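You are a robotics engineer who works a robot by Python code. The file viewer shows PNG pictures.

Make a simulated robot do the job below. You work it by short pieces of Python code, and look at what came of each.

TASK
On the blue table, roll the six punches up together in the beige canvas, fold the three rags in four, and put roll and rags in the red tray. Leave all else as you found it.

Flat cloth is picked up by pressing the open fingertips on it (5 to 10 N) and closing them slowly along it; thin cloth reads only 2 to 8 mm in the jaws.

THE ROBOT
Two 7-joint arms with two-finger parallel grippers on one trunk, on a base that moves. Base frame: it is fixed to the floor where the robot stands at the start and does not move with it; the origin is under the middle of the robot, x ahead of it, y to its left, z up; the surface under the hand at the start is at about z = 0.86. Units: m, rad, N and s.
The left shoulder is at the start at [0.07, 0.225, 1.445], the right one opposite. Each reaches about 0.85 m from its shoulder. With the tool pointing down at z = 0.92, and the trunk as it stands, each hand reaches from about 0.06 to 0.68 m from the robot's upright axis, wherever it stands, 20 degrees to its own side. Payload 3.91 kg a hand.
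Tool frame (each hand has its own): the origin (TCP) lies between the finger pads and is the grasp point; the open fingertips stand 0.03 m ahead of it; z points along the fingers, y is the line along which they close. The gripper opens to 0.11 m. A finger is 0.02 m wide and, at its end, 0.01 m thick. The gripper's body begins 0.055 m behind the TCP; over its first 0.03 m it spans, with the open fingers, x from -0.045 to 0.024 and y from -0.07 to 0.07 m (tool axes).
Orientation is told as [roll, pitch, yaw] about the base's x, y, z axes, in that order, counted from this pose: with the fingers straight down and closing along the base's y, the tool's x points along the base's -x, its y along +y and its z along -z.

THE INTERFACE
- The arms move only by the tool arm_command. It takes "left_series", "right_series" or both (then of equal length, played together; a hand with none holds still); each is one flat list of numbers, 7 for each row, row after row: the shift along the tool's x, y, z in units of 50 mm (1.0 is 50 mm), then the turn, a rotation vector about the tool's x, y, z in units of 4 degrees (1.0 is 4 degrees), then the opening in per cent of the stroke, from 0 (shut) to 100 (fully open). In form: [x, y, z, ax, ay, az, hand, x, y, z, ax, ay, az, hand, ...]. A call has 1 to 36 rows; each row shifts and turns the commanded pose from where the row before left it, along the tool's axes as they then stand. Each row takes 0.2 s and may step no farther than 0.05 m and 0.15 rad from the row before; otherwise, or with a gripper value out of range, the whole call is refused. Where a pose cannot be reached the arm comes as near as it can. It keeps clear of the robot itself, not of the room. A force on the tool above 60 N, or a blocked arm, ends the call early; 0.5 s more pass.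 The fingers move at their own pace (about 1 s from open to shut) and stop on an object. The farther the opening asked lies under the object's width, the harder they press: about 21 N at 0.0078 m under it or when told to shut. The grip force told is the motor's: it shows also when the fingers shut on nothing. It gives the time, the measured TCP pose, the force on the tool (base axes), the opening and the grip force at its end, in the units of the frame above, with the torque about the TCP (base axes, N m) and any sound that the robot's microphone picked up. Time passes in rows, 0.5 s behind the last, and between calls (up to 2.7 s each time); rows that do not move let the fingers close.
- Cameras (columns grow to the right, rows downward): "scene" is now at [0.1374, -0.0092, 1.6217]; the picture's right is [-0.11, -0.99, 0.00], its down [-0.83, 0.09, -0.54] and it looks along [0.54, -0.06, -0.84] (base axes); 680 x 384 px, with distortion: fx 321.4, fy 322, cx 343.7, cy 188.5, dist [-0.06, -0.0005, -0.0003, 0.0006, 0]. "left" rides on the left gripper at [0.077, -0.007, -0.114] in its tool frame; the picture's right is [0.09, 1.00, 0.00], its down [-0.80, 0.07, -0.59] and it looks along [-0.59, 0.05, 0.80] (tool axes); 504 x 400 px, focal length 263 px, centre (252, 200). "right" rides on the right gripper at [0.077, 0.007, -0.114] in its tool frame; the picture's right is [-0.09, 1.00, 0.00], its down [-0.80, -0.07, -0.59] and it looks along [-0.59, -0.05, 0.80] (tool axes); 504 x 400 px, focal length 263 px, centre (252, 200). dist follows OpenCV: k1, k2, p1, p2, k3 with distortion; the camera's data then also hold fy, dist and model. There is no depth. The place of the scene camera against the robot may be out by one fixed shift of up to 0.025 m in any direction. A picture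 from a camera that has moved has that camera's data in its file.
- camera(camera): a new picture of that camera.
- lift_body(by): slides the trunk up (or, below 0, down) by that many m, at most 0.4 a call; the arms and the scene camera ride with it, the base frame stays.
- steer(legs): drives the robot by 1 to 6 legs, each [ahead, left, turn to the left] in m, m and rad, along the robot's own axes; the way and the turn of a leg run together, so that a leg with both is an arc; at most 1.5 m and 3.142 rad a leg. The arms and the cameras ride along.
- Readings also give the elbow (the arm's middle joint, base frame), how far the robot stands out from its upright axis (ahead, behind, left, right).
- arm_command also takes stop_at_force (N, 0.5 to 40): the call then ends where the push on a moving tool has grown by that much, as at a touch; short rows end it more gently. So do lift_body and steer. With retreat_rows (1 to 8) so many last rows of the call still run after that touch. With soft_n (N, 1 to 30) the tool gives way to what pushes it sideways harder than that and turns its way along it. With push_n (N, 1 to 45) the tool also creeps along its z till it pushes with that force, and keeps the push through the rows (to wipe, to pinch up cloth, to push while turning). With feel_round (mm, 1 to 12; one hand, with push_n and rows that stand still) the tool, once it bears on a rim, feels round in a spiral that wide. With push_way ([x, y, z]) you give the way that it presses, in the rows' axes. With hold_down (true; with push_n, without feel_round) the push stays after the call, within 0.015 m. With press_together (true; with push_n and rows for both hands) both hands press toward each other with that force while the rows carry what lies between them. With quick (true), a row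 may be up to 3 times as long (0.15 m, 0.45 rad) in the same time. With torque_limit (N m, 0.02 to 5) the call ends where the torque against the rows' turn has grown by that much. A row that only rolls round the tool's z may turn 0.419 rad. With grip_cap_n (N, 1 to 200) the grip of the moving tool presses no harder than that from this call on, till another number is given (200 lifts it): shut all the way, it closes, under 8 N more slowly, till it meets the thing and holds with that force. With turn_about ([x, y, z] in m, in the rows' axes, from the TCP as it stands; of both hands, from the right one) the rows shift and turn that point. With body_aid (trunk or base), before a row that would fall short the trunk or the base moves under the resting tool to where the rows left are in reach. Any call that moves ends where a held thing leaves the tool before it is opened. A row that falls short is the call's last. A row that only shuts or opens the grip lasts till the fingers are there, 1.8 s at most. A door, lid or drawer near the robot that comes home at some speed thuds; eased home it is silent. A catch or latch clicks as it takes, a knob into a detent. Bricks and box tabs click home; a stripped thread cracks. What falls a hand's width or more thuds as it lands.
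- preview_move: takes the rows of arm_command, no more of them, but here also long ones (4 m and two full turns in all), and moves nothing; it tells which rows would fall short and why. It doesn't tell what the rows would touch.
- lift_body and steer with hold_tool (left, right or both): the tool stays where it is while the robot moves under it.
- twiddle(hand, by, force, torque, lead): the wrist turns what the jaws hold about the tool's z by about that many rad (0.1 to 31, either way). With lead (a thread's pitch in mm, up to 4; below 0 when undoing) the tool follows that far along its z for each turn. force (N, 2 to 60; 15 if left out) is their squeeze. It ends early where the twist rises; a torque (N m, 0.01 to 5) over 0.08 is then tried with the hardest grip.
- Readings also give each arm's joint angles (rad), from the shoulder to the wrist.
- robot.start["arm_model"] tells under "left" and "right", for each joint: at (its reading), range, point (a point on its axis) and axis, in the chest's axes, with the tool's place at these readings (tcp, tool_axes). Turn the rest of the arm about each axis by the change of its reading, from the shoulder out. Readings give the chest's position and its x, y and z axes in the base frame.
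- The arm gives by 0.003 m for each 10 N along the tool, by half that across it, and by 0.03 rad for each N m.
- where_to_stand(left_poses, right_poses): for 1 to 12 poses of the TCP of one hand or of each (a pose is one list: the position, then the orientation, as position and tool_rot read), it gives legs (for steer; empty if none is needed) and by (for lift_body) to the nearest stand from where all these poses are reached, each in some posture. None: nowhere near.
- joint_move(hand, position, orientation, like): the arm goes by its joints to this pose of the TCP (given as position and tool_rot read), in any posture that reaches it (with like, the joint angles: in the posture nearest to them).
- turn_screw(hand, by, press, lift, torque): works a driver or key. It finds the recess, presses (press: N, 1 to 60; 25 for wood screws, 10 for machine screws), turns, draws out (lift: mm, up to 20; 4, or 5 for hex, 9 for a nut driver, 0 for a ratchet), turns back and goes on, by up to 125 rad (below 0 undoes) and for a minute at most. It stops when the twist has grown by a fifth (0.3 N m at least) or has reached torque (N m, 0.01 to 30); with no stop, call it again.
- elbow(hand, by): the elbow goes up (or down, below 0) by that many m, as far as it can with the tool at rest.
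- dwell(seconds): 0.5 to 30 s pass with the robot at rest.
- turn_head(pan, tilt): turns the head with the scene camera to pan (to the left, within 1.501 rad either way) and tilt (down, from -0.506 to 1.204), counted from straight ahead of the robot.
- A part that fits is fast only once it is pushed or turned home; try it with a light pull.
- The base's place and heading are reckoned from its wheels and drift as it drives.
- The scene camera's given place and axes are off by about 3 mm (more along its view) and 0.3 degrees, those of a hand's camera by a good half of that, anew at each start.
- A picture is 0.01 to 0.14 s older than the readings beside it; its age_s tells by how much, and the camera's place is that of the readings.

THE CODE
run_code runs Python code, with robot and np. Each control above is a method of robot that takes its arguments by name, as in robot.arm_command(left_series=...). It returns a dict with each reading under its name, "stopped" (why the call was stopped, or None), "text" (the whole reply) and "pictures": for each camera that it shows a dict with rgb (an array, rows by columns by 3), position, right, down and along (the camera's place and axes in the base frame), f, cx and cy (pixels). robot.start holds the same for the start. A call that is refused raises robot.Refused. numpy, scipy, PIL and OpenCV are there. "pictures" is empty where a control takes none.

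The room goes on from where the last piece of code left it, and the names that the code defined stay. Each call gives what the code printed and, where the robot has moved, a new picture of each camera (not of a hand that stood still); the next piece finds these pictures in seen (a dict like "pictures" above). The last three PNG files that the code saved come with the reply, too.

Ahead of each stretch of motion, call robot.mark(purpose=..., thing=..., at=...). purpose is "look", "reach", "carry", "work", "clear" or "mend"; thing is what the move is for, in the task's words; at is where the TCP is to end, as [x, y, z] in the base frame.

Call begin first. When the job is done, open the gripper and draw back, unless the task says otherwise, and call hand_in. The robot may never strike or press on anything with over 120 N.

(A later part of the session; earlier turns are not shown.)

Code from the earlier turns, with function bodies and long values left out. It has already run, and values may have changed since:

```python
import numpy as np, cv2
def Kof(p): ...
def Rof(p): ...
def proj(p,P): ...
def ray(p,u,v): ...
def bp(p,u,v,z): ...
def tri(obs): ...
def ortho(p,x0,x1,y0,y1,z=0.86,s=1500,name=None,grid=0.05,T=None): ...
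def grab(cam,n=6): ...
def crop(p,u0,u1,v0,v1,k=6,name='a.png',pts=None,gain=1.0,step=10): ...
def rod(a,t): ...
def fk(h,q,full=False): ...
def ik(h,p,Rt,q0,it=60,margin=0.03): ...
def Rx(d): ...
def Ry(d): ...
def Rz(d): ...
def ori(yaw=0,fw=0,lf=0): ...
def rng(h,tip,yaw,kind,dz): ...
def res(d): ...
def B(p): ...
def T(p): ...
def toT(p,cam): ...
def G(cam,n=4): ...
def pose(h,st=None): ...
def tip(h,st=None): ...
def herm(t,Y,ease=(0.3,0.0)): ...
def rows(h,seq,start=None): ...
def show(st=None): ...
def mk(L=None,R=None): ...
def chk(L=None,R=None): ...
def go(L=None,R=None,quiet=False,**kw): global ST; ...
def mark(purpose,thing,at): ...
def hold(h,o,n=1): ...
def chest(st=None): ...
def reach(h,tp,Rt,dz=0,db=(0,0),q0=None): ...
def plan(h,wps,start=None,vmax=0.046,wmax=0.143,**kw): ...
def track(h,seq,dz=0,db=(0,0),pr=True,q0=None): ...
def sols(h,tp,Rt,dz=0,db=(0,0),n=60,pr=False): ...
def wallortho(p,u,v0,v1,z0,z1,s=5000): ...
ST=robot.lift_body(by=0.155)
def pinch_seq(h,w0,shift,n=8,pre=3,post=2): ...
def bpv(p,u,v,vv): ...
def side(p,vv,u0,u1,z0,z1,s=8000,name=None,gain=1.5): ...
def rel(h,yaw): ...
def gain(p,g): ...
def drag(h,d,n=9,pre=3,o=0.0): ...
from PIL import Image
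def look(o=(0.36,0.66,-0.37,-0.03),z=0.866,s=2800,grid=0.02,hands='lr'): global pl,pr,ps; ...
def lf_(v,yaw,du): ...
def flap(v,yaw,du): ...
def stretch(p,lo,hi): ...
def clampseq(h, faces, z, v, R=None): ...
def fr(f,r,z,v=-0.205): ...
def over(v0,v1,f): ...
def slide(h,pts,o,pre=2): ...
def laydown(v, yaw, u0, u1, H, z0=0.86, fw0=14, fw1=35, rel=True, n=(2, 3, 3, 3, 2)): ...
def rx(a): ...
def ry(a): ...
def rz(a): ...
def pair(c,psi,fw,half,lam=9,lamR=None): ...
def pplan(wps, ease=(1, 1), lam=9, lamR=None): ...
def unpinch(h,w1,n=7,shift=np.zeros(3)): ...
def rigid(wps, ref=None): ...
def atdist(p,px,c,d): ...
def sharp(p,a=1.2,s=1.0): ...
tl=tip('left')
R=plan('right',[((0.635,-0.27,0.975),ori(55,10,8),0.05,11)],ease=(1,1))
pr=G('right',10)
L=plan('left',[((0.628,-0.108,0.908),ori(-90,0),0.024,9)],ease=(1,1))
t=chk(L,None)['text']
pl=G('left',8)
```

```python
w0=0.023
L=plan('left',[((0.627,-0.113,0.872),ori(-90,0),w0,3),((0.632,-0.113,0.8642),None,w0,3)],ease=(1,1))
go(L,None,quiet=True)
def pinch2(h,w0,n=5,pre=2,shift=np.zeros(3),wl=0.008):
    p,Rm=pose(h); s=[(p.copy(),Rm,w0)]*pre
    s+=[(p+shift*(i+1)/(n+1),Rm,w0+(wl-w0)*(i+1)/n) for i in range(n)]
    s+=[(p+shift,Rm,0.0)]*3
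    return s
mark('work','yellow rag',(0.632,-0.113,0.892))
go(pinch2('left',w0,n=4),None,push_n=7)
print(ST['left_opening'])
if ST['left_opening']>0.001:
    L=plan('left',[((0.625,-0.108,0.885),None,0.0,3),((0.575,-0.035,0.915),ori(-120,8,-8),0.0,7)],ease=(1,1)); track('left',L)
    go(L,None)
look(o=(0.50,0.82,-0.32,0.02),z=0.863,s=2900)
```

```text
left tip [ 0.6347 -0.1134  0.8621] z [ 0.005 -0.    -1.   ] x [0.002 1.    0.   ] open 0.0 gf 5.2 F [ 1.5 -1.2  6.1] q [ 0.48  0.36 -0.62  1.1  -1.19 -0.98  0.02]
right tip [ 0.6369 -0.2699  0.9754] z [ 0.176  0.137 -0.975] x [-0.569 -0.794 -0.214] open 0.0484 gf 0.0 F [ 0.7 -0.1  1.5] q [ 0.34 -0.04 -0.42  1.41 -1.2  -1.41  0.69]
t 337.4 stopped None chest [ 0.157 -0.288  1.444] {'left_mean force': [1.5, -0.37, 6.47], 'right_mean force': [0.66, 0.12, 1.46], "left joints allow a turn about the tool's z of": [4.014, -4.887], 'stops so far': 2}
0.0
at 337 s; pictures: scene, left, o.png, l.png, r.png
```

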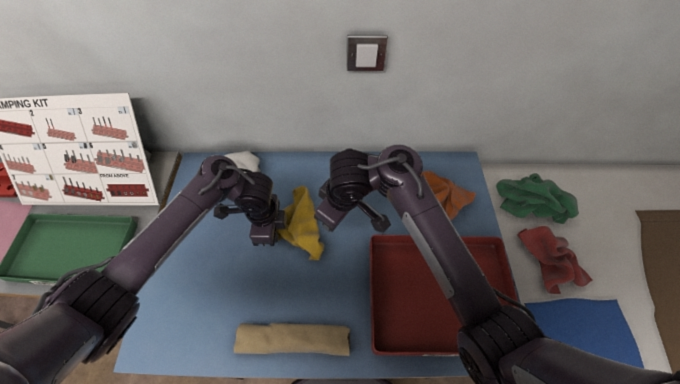

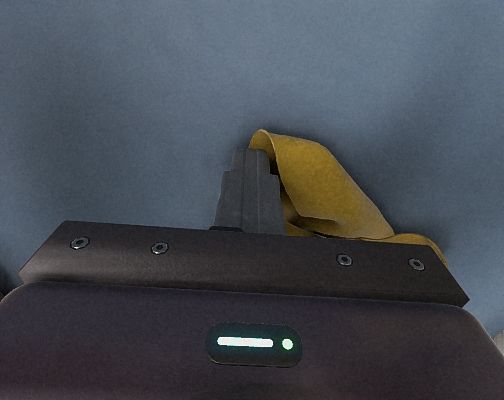

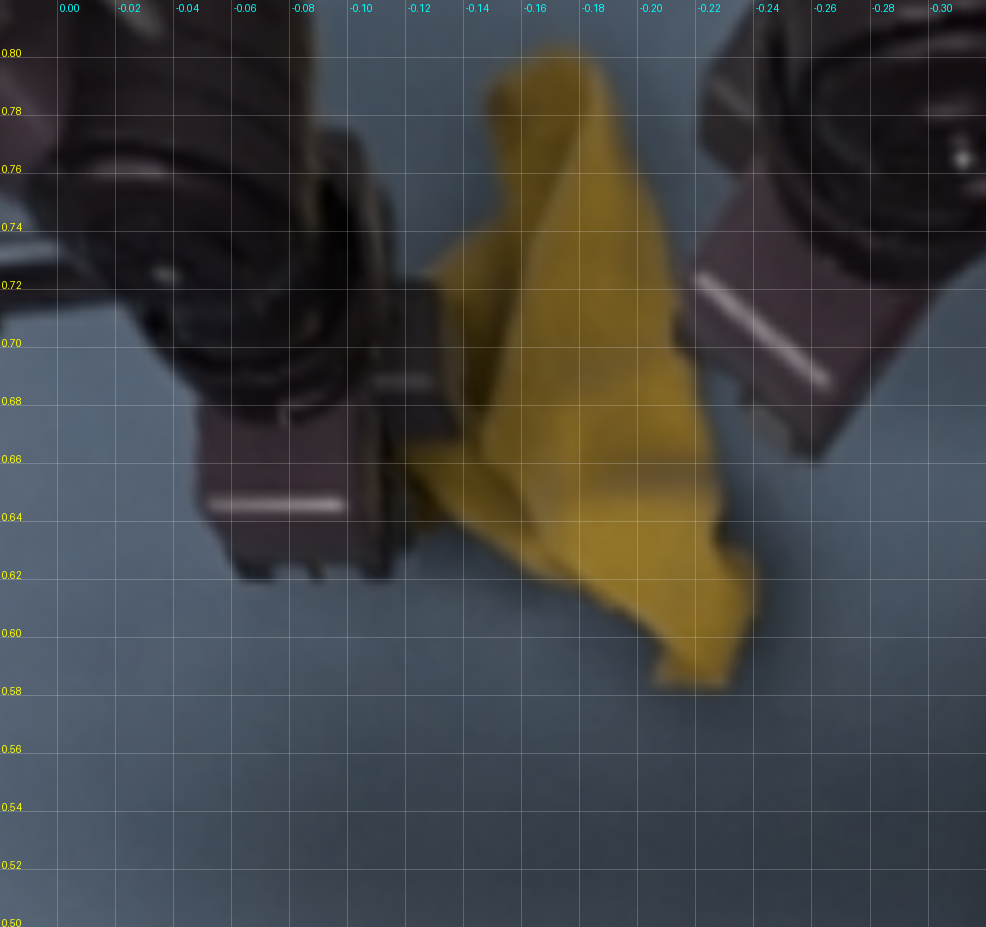

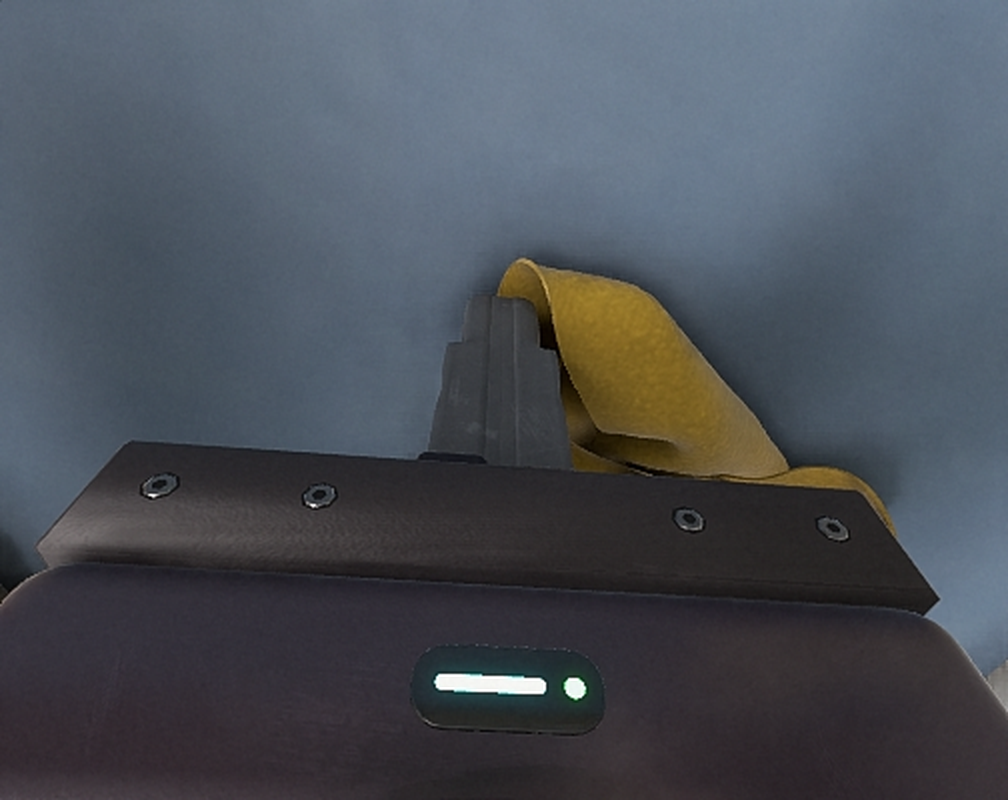

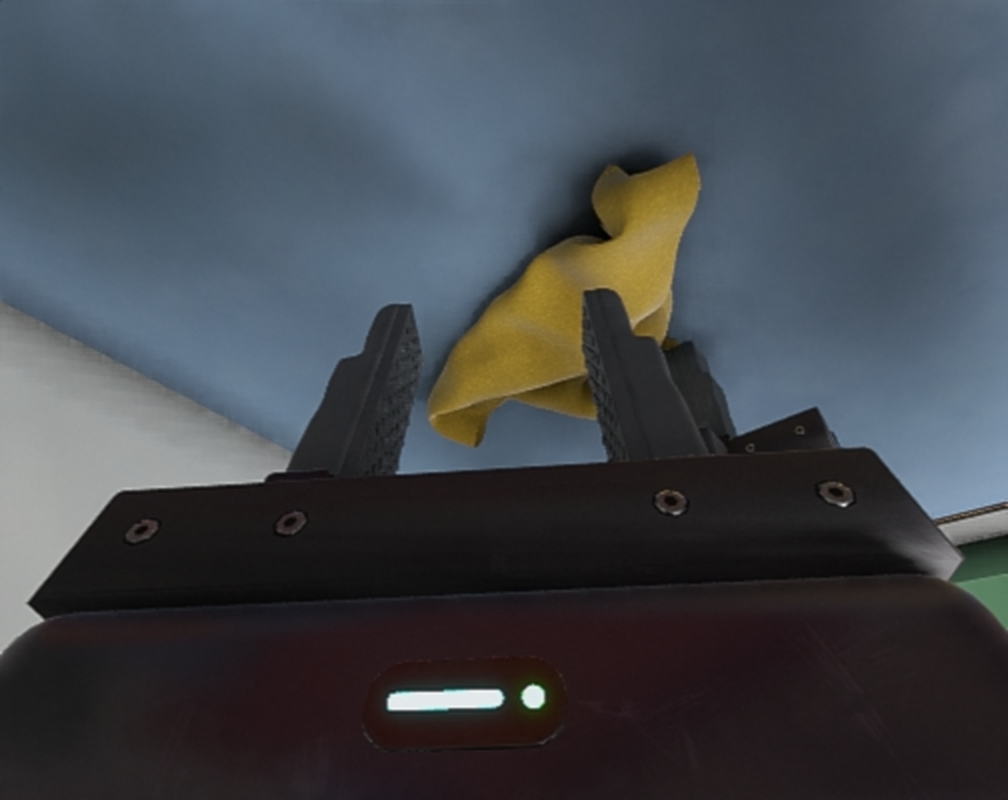

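```python
pts=[(-0.003,0.002),(-0.011,0.008),(-0.021,0.017),(-0.031,0.026),(-0.038,0.033),(-0.041,0.036)]
go(slide('left',pts,0.0,pre=0),None,push_n=5,quiet=True)
tl=tip('left')
go(plan('left',[(tl+[0,0,0.028],None,0.0,3)],ease=(1,1)),None)
look(o=(0.50,0.82,-0.32,0.02),z=0.863,s=2900,hands='l')
```

```text
left tip [ 0.5918 -0.0766  0.8867] z [ 0.  0. -1.] x [0.002 1.    0.   ] open 0.0 gf 4.9 F [-0.1  0.8 -2.7] q [ 0.35  0.49 -0.54  1.36 -1.38 -0.97  0.19]
right tip [ 0.6369 -0.2691  0.9751] z [ 0.175  0.136 -0.975] x [-0.569 -0.794 -0.213] open 0.0484 gf 0.1 F [0.5 0.  1.3] q [ 0.34 -0.04 -0.42  1.41 -1.2  -1.41  0.69]
t 340.1 stopped None chest [ 0.158 -0.287  1.444] {"left joints allow a turn about the tool's z of": [3.665, -5.585], 'stops so far': 2}
at 340 s; pictures: scene, left, o.png, l.png
```

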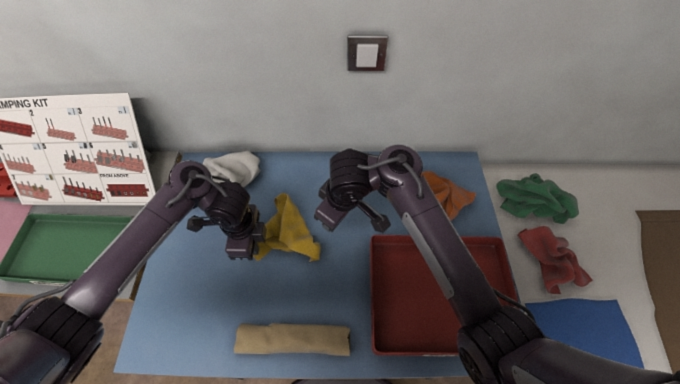

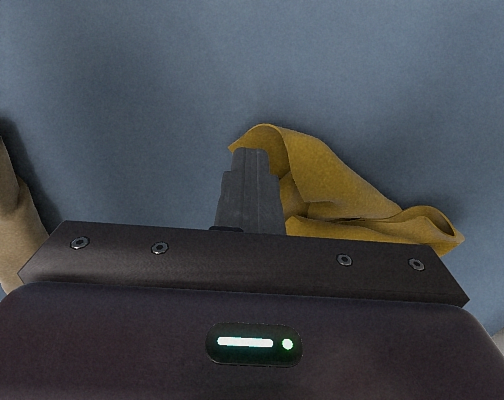

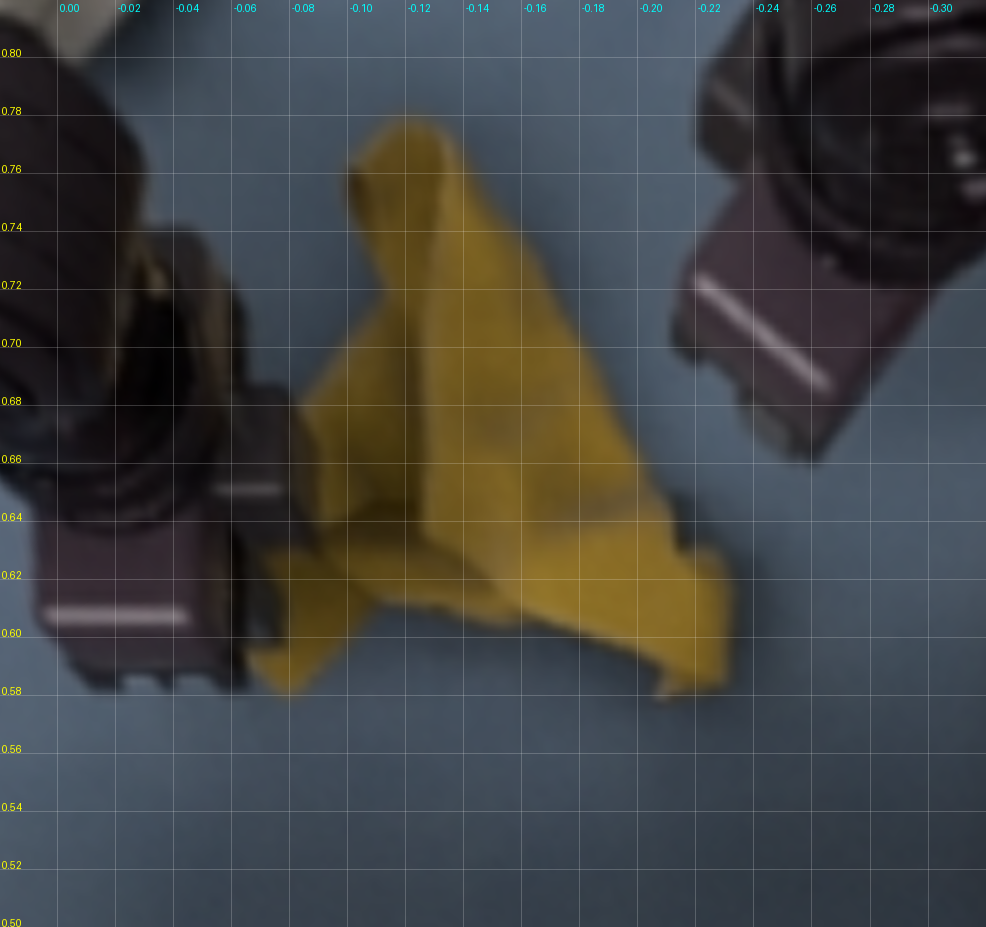

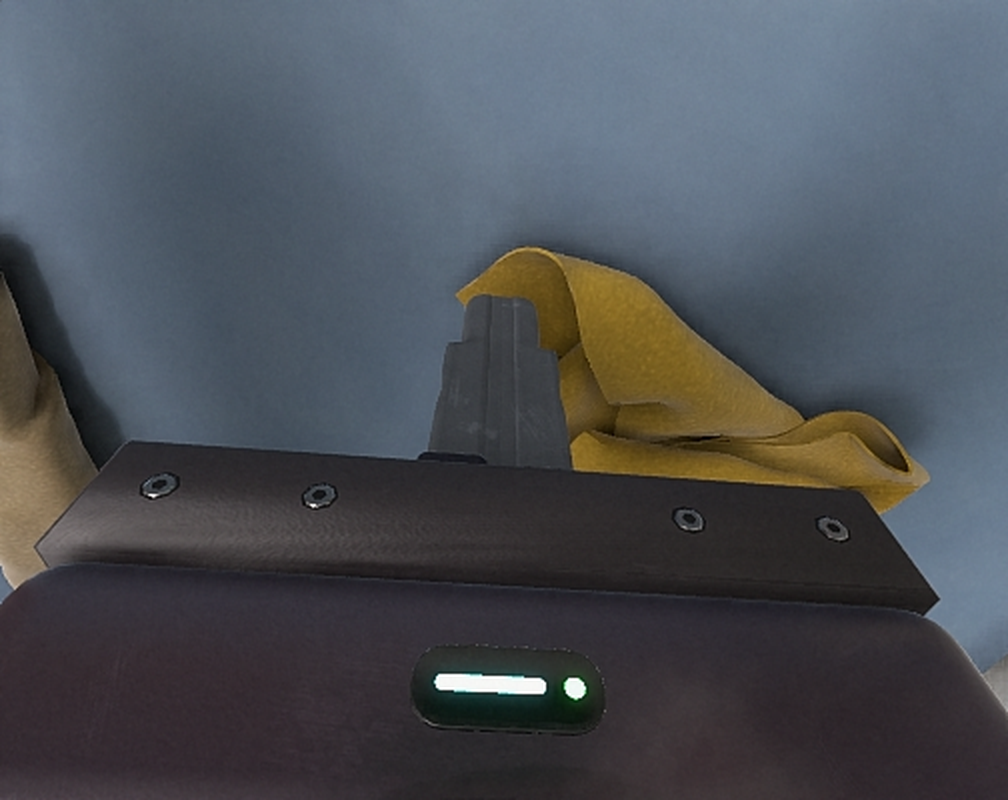

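```python
L=plan('left',[((0.598,-0.062,0.905),ori(5,4,-3),0.042,12)],ease=(1,1))
track('left',L); t=chk(L,None)['text']; print(t)
mark('reach','yellow rag',(0.60,-0.062,0.895))
go(L,None)
pl2=G('left',8); ps=G('scene',8)
crop(sharp(pl2,0.6),100,350,60,235,k=4,name='l.png',gain=1.5)
crop(sharp(pl,0.6),200,400,100,235,k=5,name='r.png',gain=1.5)
ortho(sharp(pl2,0.6),0.55,0.70,-0.20,-0.01,z=0.862,s=5000,name='o.png',grid=0.01)
```

```text
left min J6 -1.22 max err 0.0 last [ 0.15  0.29 -0.07  1.45 -1.39 -1.22  1.51  0.  ]
left 13 rows; max step 0.002 m 0.142 rad
every row is in reach
every row is in reach
left tip [ 0.5977 -0.0626  0.9049] z [ 0.075 -0.047 -0.996] x [-0.993 -0.096 -0.07 ] open 0.0415 gf 0.1 F [ 0.2  0.9 -1.7] q [ 0.13  0.28 -0.06  1.47 -1.38 -1.23  1.51]
right tip [ 0.6368 -0.2692  0.9752] z [ 0.175  0.136 -0.975] x [-0.569 -0.794 -0.213] open 0.0484 gf 0.1 F [ 0.7 -0.1  1.5] q [ 0.34 -0.04 -0.43  1.41 -1.19 -1.4   0.69]
t 343.0 stopped None chest [ 0.157 -0.287  1.445] {"left joints allow a turn about the tool's z of": [5.236, -4.014], 'stops so far': 2}
at 343 s; pictures: scene, left, l.png, r.png, o.png
```

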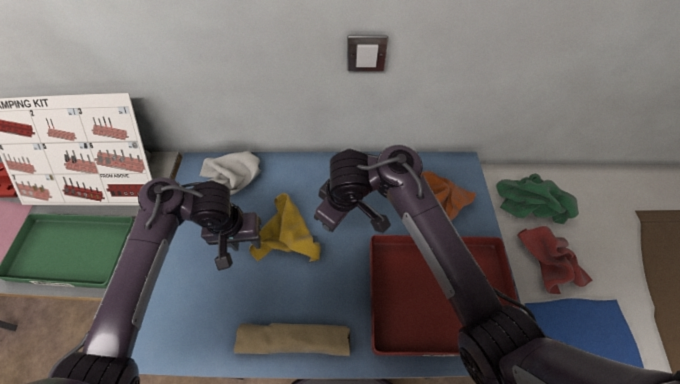

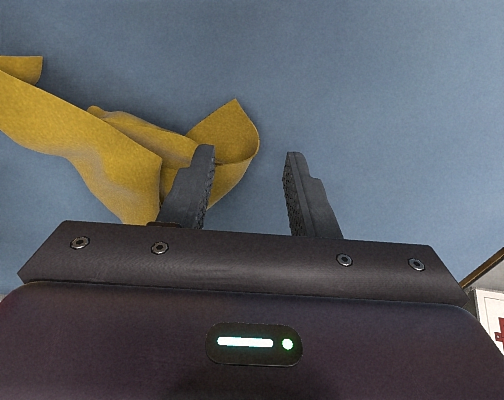

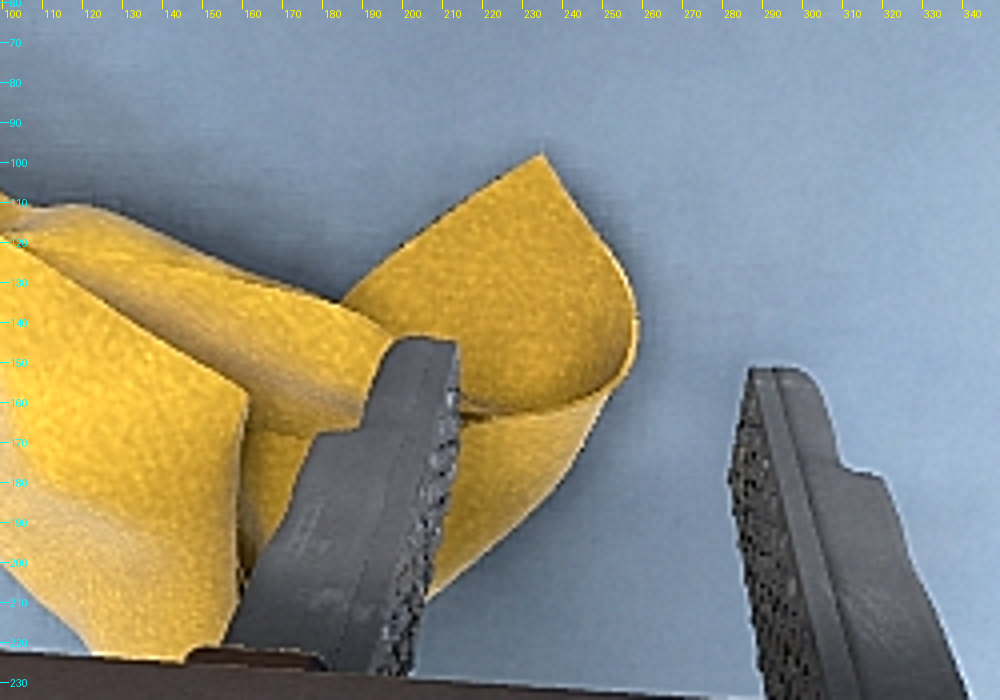

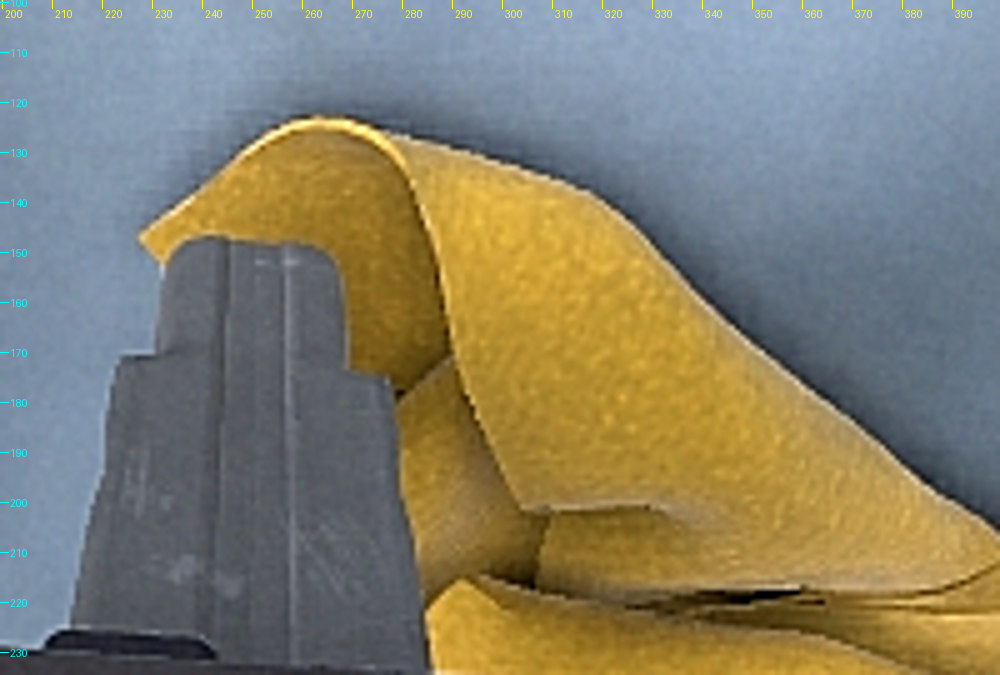

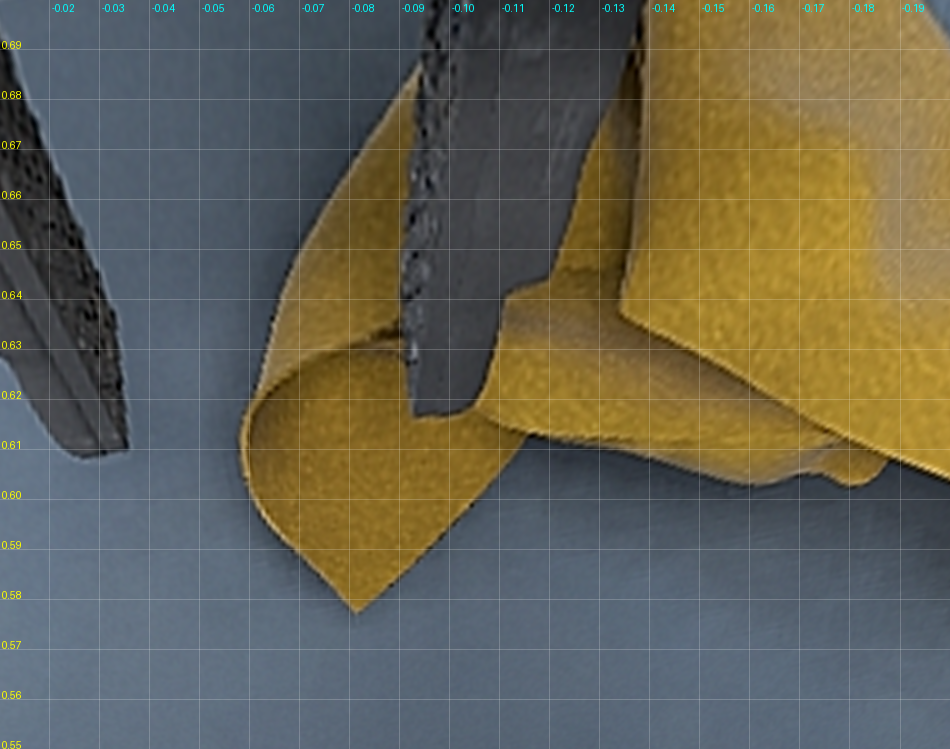

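```python
w0=0.035
L=plan('left',[((0.599,-0.0665,0.8645),ori(0,0),w0,5)],ease=(1,1))
go(L,None,quiet=True)
mark('work','yellow rag',(0.599,-0.082,0.892))
go(pinch2('left',w0,n=7,shift=np.array([0,-0.0155,0])),None,push_n=6)
look(o=(0.50,0.82,-0.32,0.02),z=0.863,s=2900,hands='l')
```

```text
left tip [ 0.6002 -0.0811  0.8621] z [-0.    -0.002 -1.   ] x [-1.     0.004 -0.   ] open 0.002 gf 14.8 F [-0.2  2.   5.4] q [ 0.22  0.29 -0.25  1.28 -1.17 -1.21  1.33]
right tip [ 0.6366 -0.2693  0.9752] z [ 0.175  0.136 -0.975] x [-0.569 -0.794 -0.213] open 0.0484 gf 0.0 F [ 0.3 -0.5  1.1] q [ 0.34 -0.04 -0.43  1.41 -1.19 -1.4   0.69]
t 346.9 stopped None chest [ 0.156 -0.287  1.445] {'left_mean force': [-0.97, 1.77, 5.49], 'right_mean force': [0.64, -0.26, 1.18], "left joints allow a turn about the tool's z of": [5.585, -3.84], 'stops so far': 2}
at 347 s; pictures: scene, left, o.png, l.png
```

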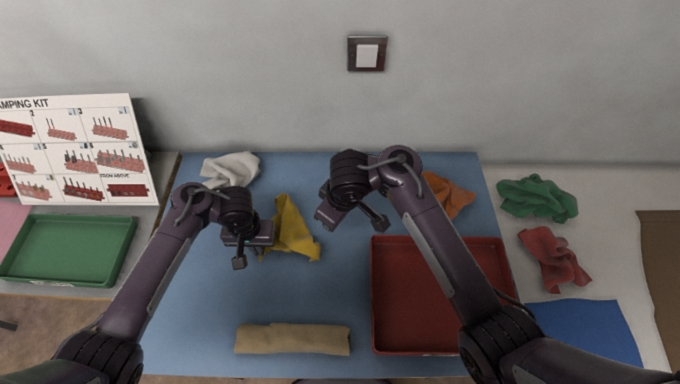

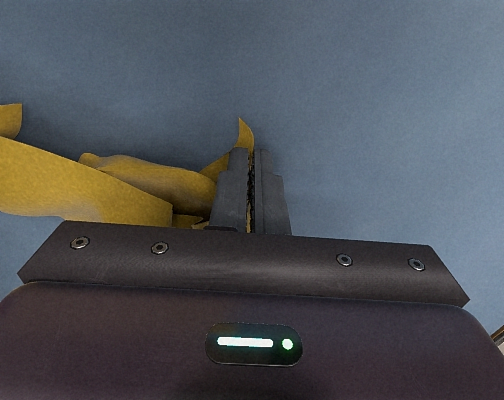

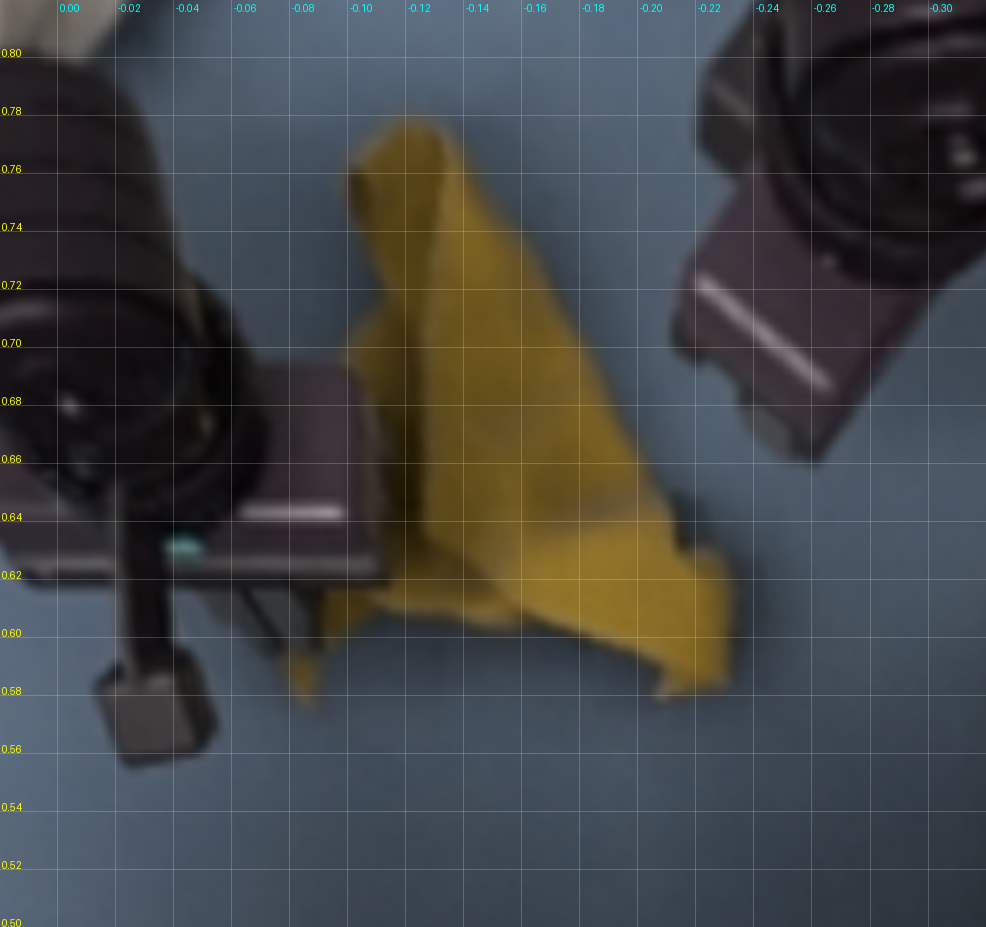

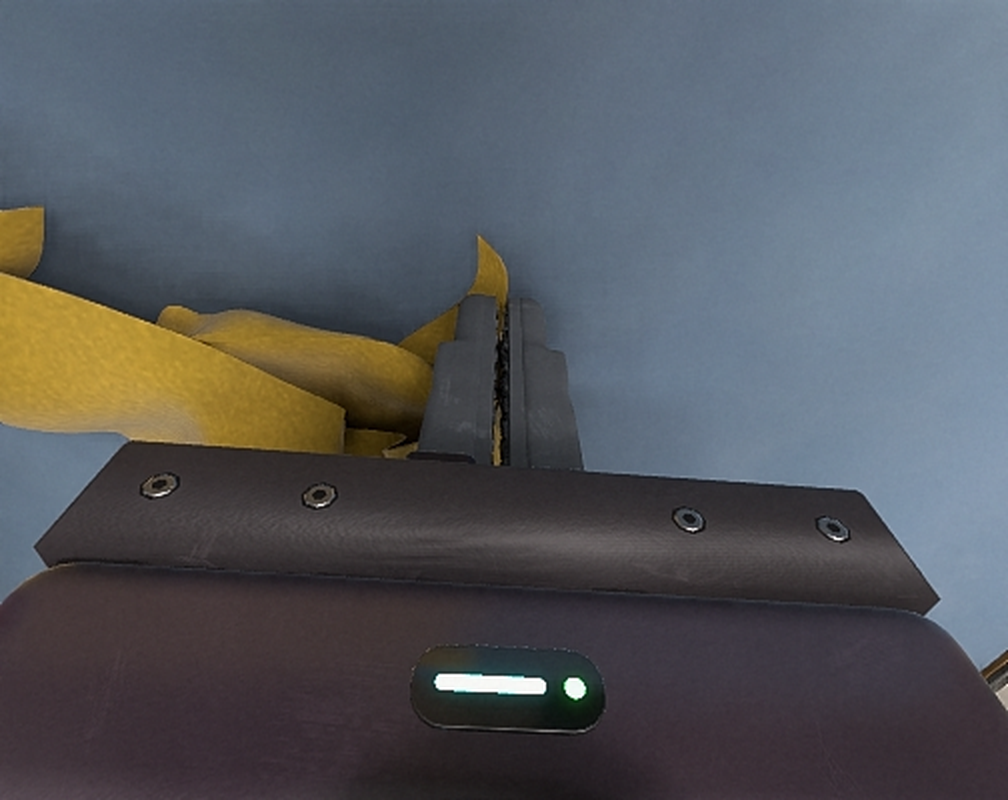

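```python
def oriz(z,xhint):
    z=np.array(z,float); z/=np.linalg.norm(z); x=np.array(xhint,float); x=x-z*(x@z); x/=np.linalg.norm(x); return np.stack([x,np.cross(z,x),z],1)
L=plan('left',[((0.605,-0.08,0.92),ori(-10,8,-4),0.0,4),((0.63,-0.08,1.08),ori(-55,32,-10),0.0,8),((0.655,-0.08,1.225),ori(-90,50,-15),0.0,9)],ease=(1,1))
Rv=oriz((0.35,0.92,-0.10),(0,0,-1))
R=plan('right',[((0.60,-0.33,1.0),ori(75,20,30),0.05,8),((0.58,-0.30,1.03),Rv,0.06,13)],ease=(1,1))
print(len(L),len(R));track('left',L);track('right',R); print(chk(L,R)['text'])
```

```text
21 21
left min J6 -1.20 max err 0.0 last [ 0.14  0.82 -0.01  2.36 -1.24 -0.84  0.48  0.01]
right min J6 -1.34 max err 0.0 last [-0.13  0.33 -0.17  1.53 -1.02  0.27 -0.03  0.01]
left 21 rows; max step 0.021 m 0.122 rad
right 21 rows; max step 0.013 m 0.075 rad
every row is in reach
every row is in reach
at 347 s; pictures: scene
```

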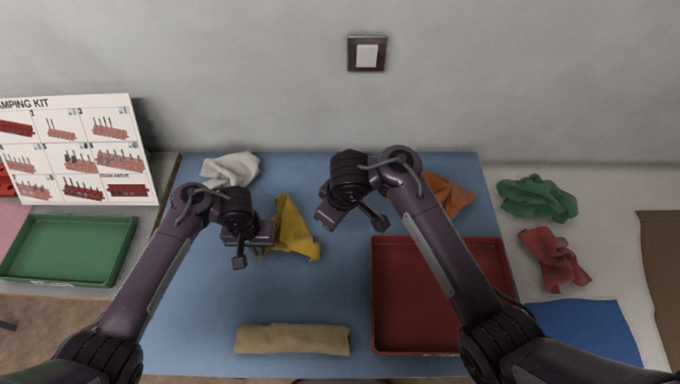

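```python
Rv=oriz((0.35,0.92,-0.22),(0,0,-1))
R=plan('right',[((0.60,-0.33,1.0),ori(75,20,30),0.05,8),((0.58,-0.30,1.02),Rv,0.06,13)],ease=(1,1))
mark('work','yellow rag',(0.632,-0.075,1.244))
go(L,R)
def save(p,name,k=2,g=1.0): Image.fromarray(np.clip(p['rgb'].astype(float)*g,0,255).astype(np.uint8)).resize((p['rgb'].shape[1]*k,p['rgb'].shape[0]*k),Image.LANCZOS).save(name)
ps=G('scene',3);pr=G('right',2);pl=G('left',2)
crop(sharp(ps,0.6),200,340,80,250,k=6,name='o.png',gain=1.6)
save(pr,'r.png',g=1.3)
```

```text
left tip [ 0.6552 -0.081   1.222 ] z [ 0.762 -0.167 -0.625] x [-0.003  0.965 -0.262] open 0.002 gf 14.6 F [ 0.5 -1.5 -2.5] q [ 0.14  0.84 -0.02  2.37 -1.24 -0.83  0.51]
right tip [ 0.5801 -0.3002  1.0192] z [ 0.348  0.912 -0.218] x [-0.078 -0.204 -0.976] open 0.0584 gf 0.0 F [ 3.  -2.6  1.7] q [-0.15  0.34 -0.17  1.61 -1.    0.13  0.02]
t 352.3 stopped None chest [ 0.156 -0.288  1.443] {"left joints allow a turn about the tool's z of": [3.665, -2.618], "right joints allow a turn about the tool's z of": [3.142, -3.665], 'stops so far': 2}
at 353 s; pictures: scene, right, left, o.png, r.png
```

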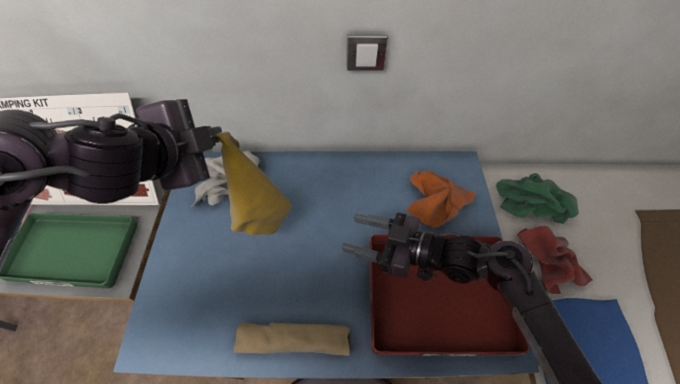

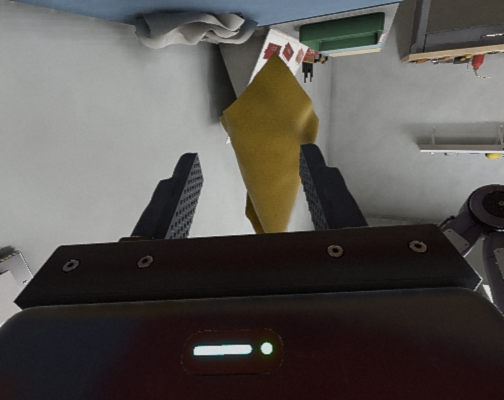

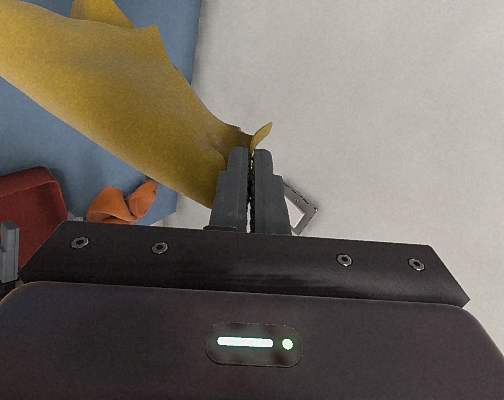

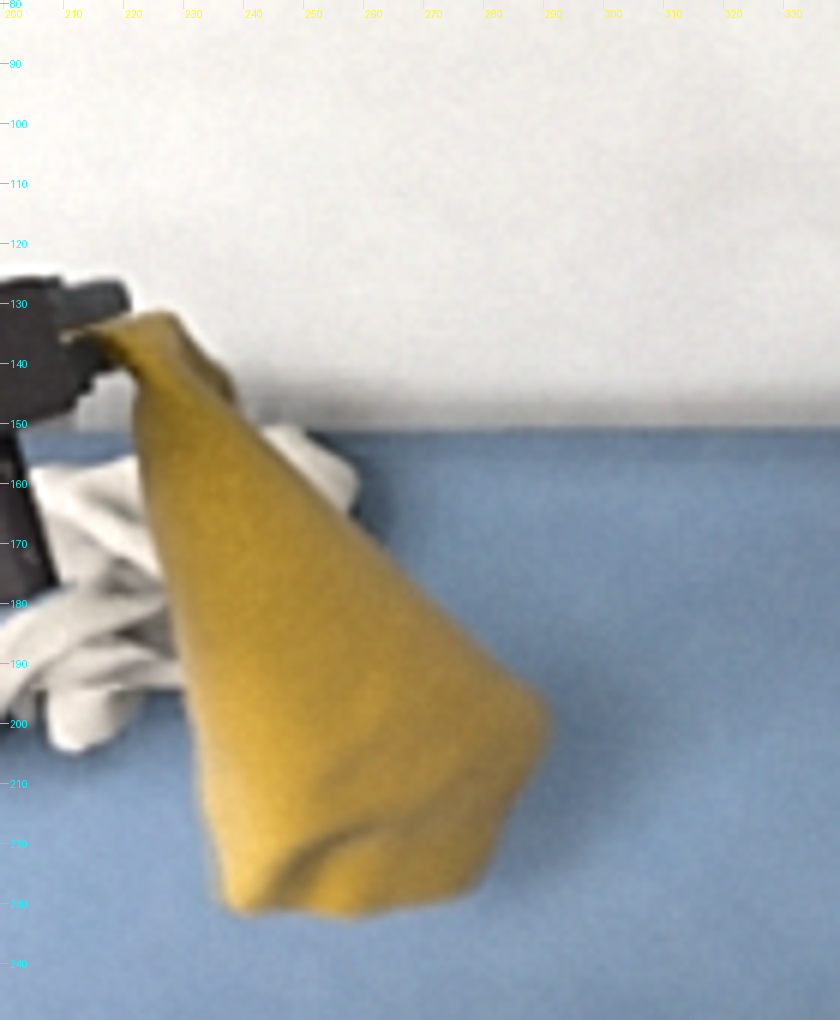

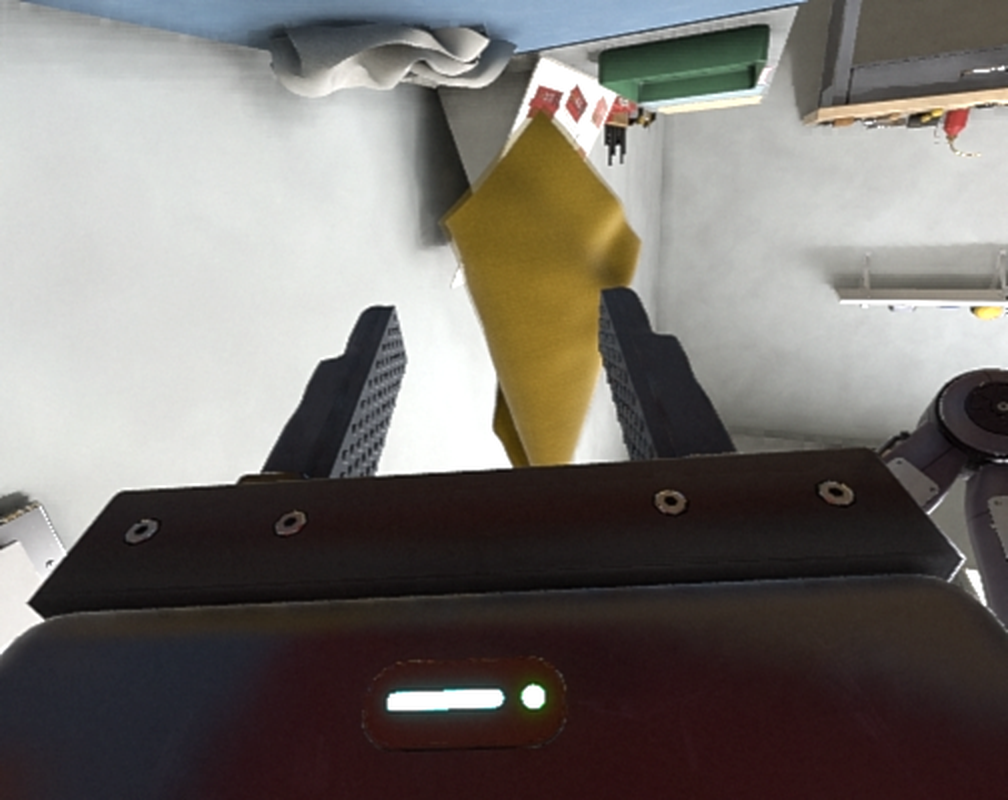

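```python
pl=G('left',3);pr=G('right',3)
crop(sharp(pl,0.6),0,290,0,220,k=4,name='l.png',gain=1.4)
q=dict(pr); q['rgb']=pr['rgb'][::-1,::-1].copy()
Image.fromarray(np.clip(q['rgb'][150:400,130:330].astype(float)*1.5,0,255).astype(np.uint8)).resize((800,1000),Image.LANCZOS).save('r.png')
tl=tip('left')
for name,px,d in [('a',(158,27),0.22),('a',(158,27),0.12)]:
    print(name,atdist(pl,px,tl,d))
```

```text
a [ 0.73  -0.085  1.015]
a [ 0.667 -0.051  1.106]
at 355 s; pictures: l.png, r.png
```

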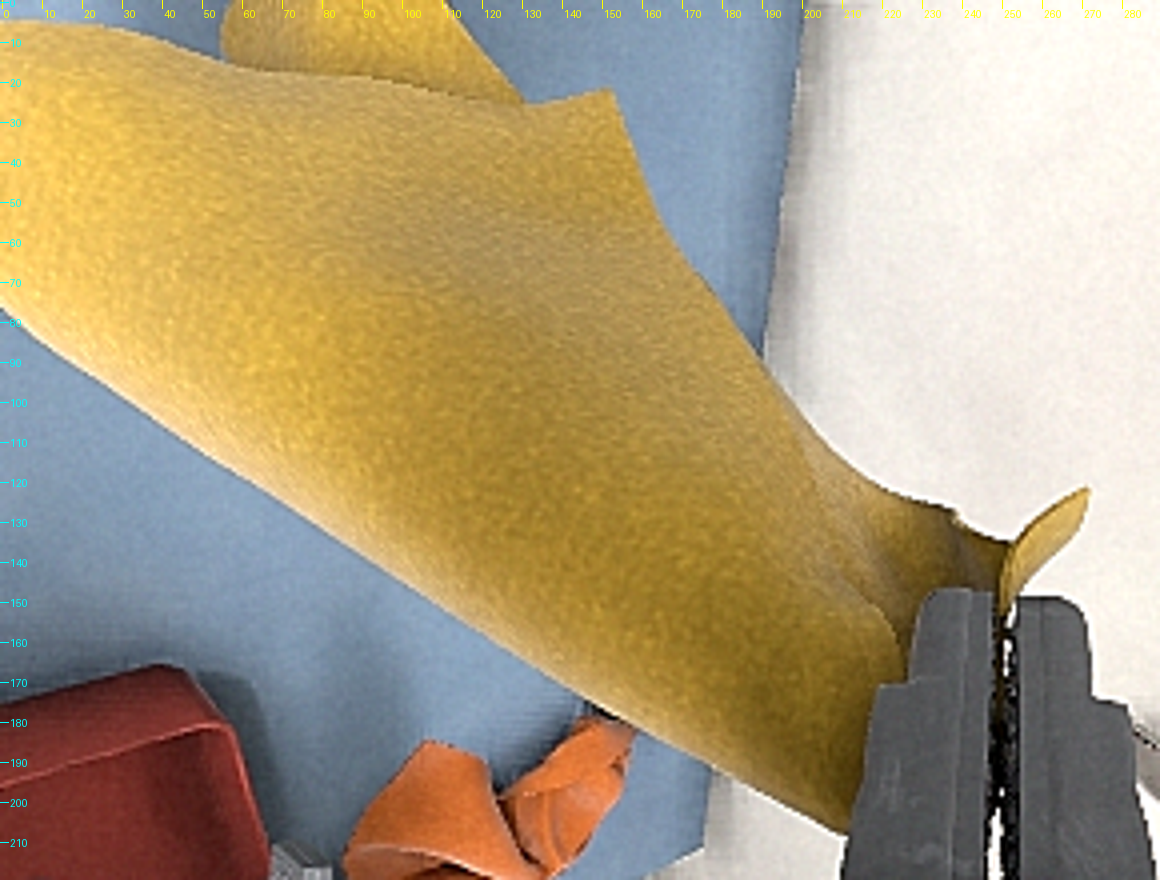

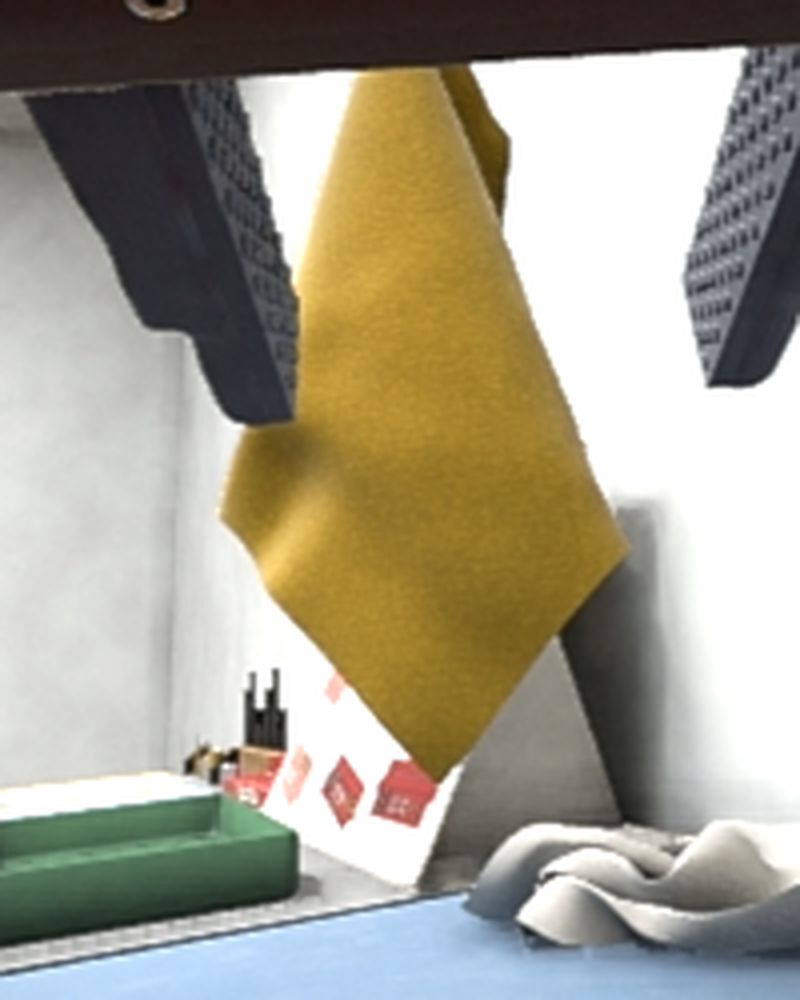

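```python
L=plan('left',[((0.655,-0.085,1.222),ori(-215,45,-15),0.0,18)],ease=(1,1))
print(len(L));track('left',L); t=chk(L,None)['text']; print(t)
if t.split('\n')[-1].startswith('every'):
    go(L,None)
    ps=G('scene',3);pr=G('right',2);pl=G('left',2)
    crop(sharp(ps,0.6),200,340,80,250,k=6,name='o.png',gain=1.6)
    def rview(p,name='r.png',g=1.5,c=(130,330),r=(150,400),k=4):
        im=p['rgb'][::-1,::-1][r[0]:r[1],c[0]:c[1]].astype(float)*g
        Image.fromarray(np.clip(im,0,255).astype(np.uint8)).resize(((c[1]-c[0])*k,(r[1]-r[0])*k),Image.LANCZOS).save(name)
    rview(pr)
```

```text
18
left min J6 -0.82 max err 0.3 last [ 0.43  1.08 -0.33  2.33 -1.22 -0.68 -1.44  0.12]
left 18 rows; max step 0.000 m 0.135 rad
every row is in reach
every row is in reach
left tip [ 0.6541 -0.0847  1.2225] z [ 0.709 -0.179 -0.682] x [ 0.577 -0.409  0.707] open 0.002 gf 15.0 F [ 0.9 -0.4 -2.1] q [ 0.42  1.09 -0.33  2.35 -1.21 -0.69 -1.44]
right tip [ 0.5802 -0.3001  1.0193] z [ 0.347  0.912 -0.218] x [-0.078 -0.204 -0.976] open 0.0584 gf 0.0 F [ 3.  -2.5  1.9] q [-0.15  0.34 -0.18  1.6  -1.    0.14  0.02]
t 359.1 stopped None chest [ 0.156 -0.287  1.445] {"left joints allow a turn about the tool's z of": [1.571, -4.538], 'stops so far': 2}
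at 360 s; pictures: scene, left, o.png, r.png
```

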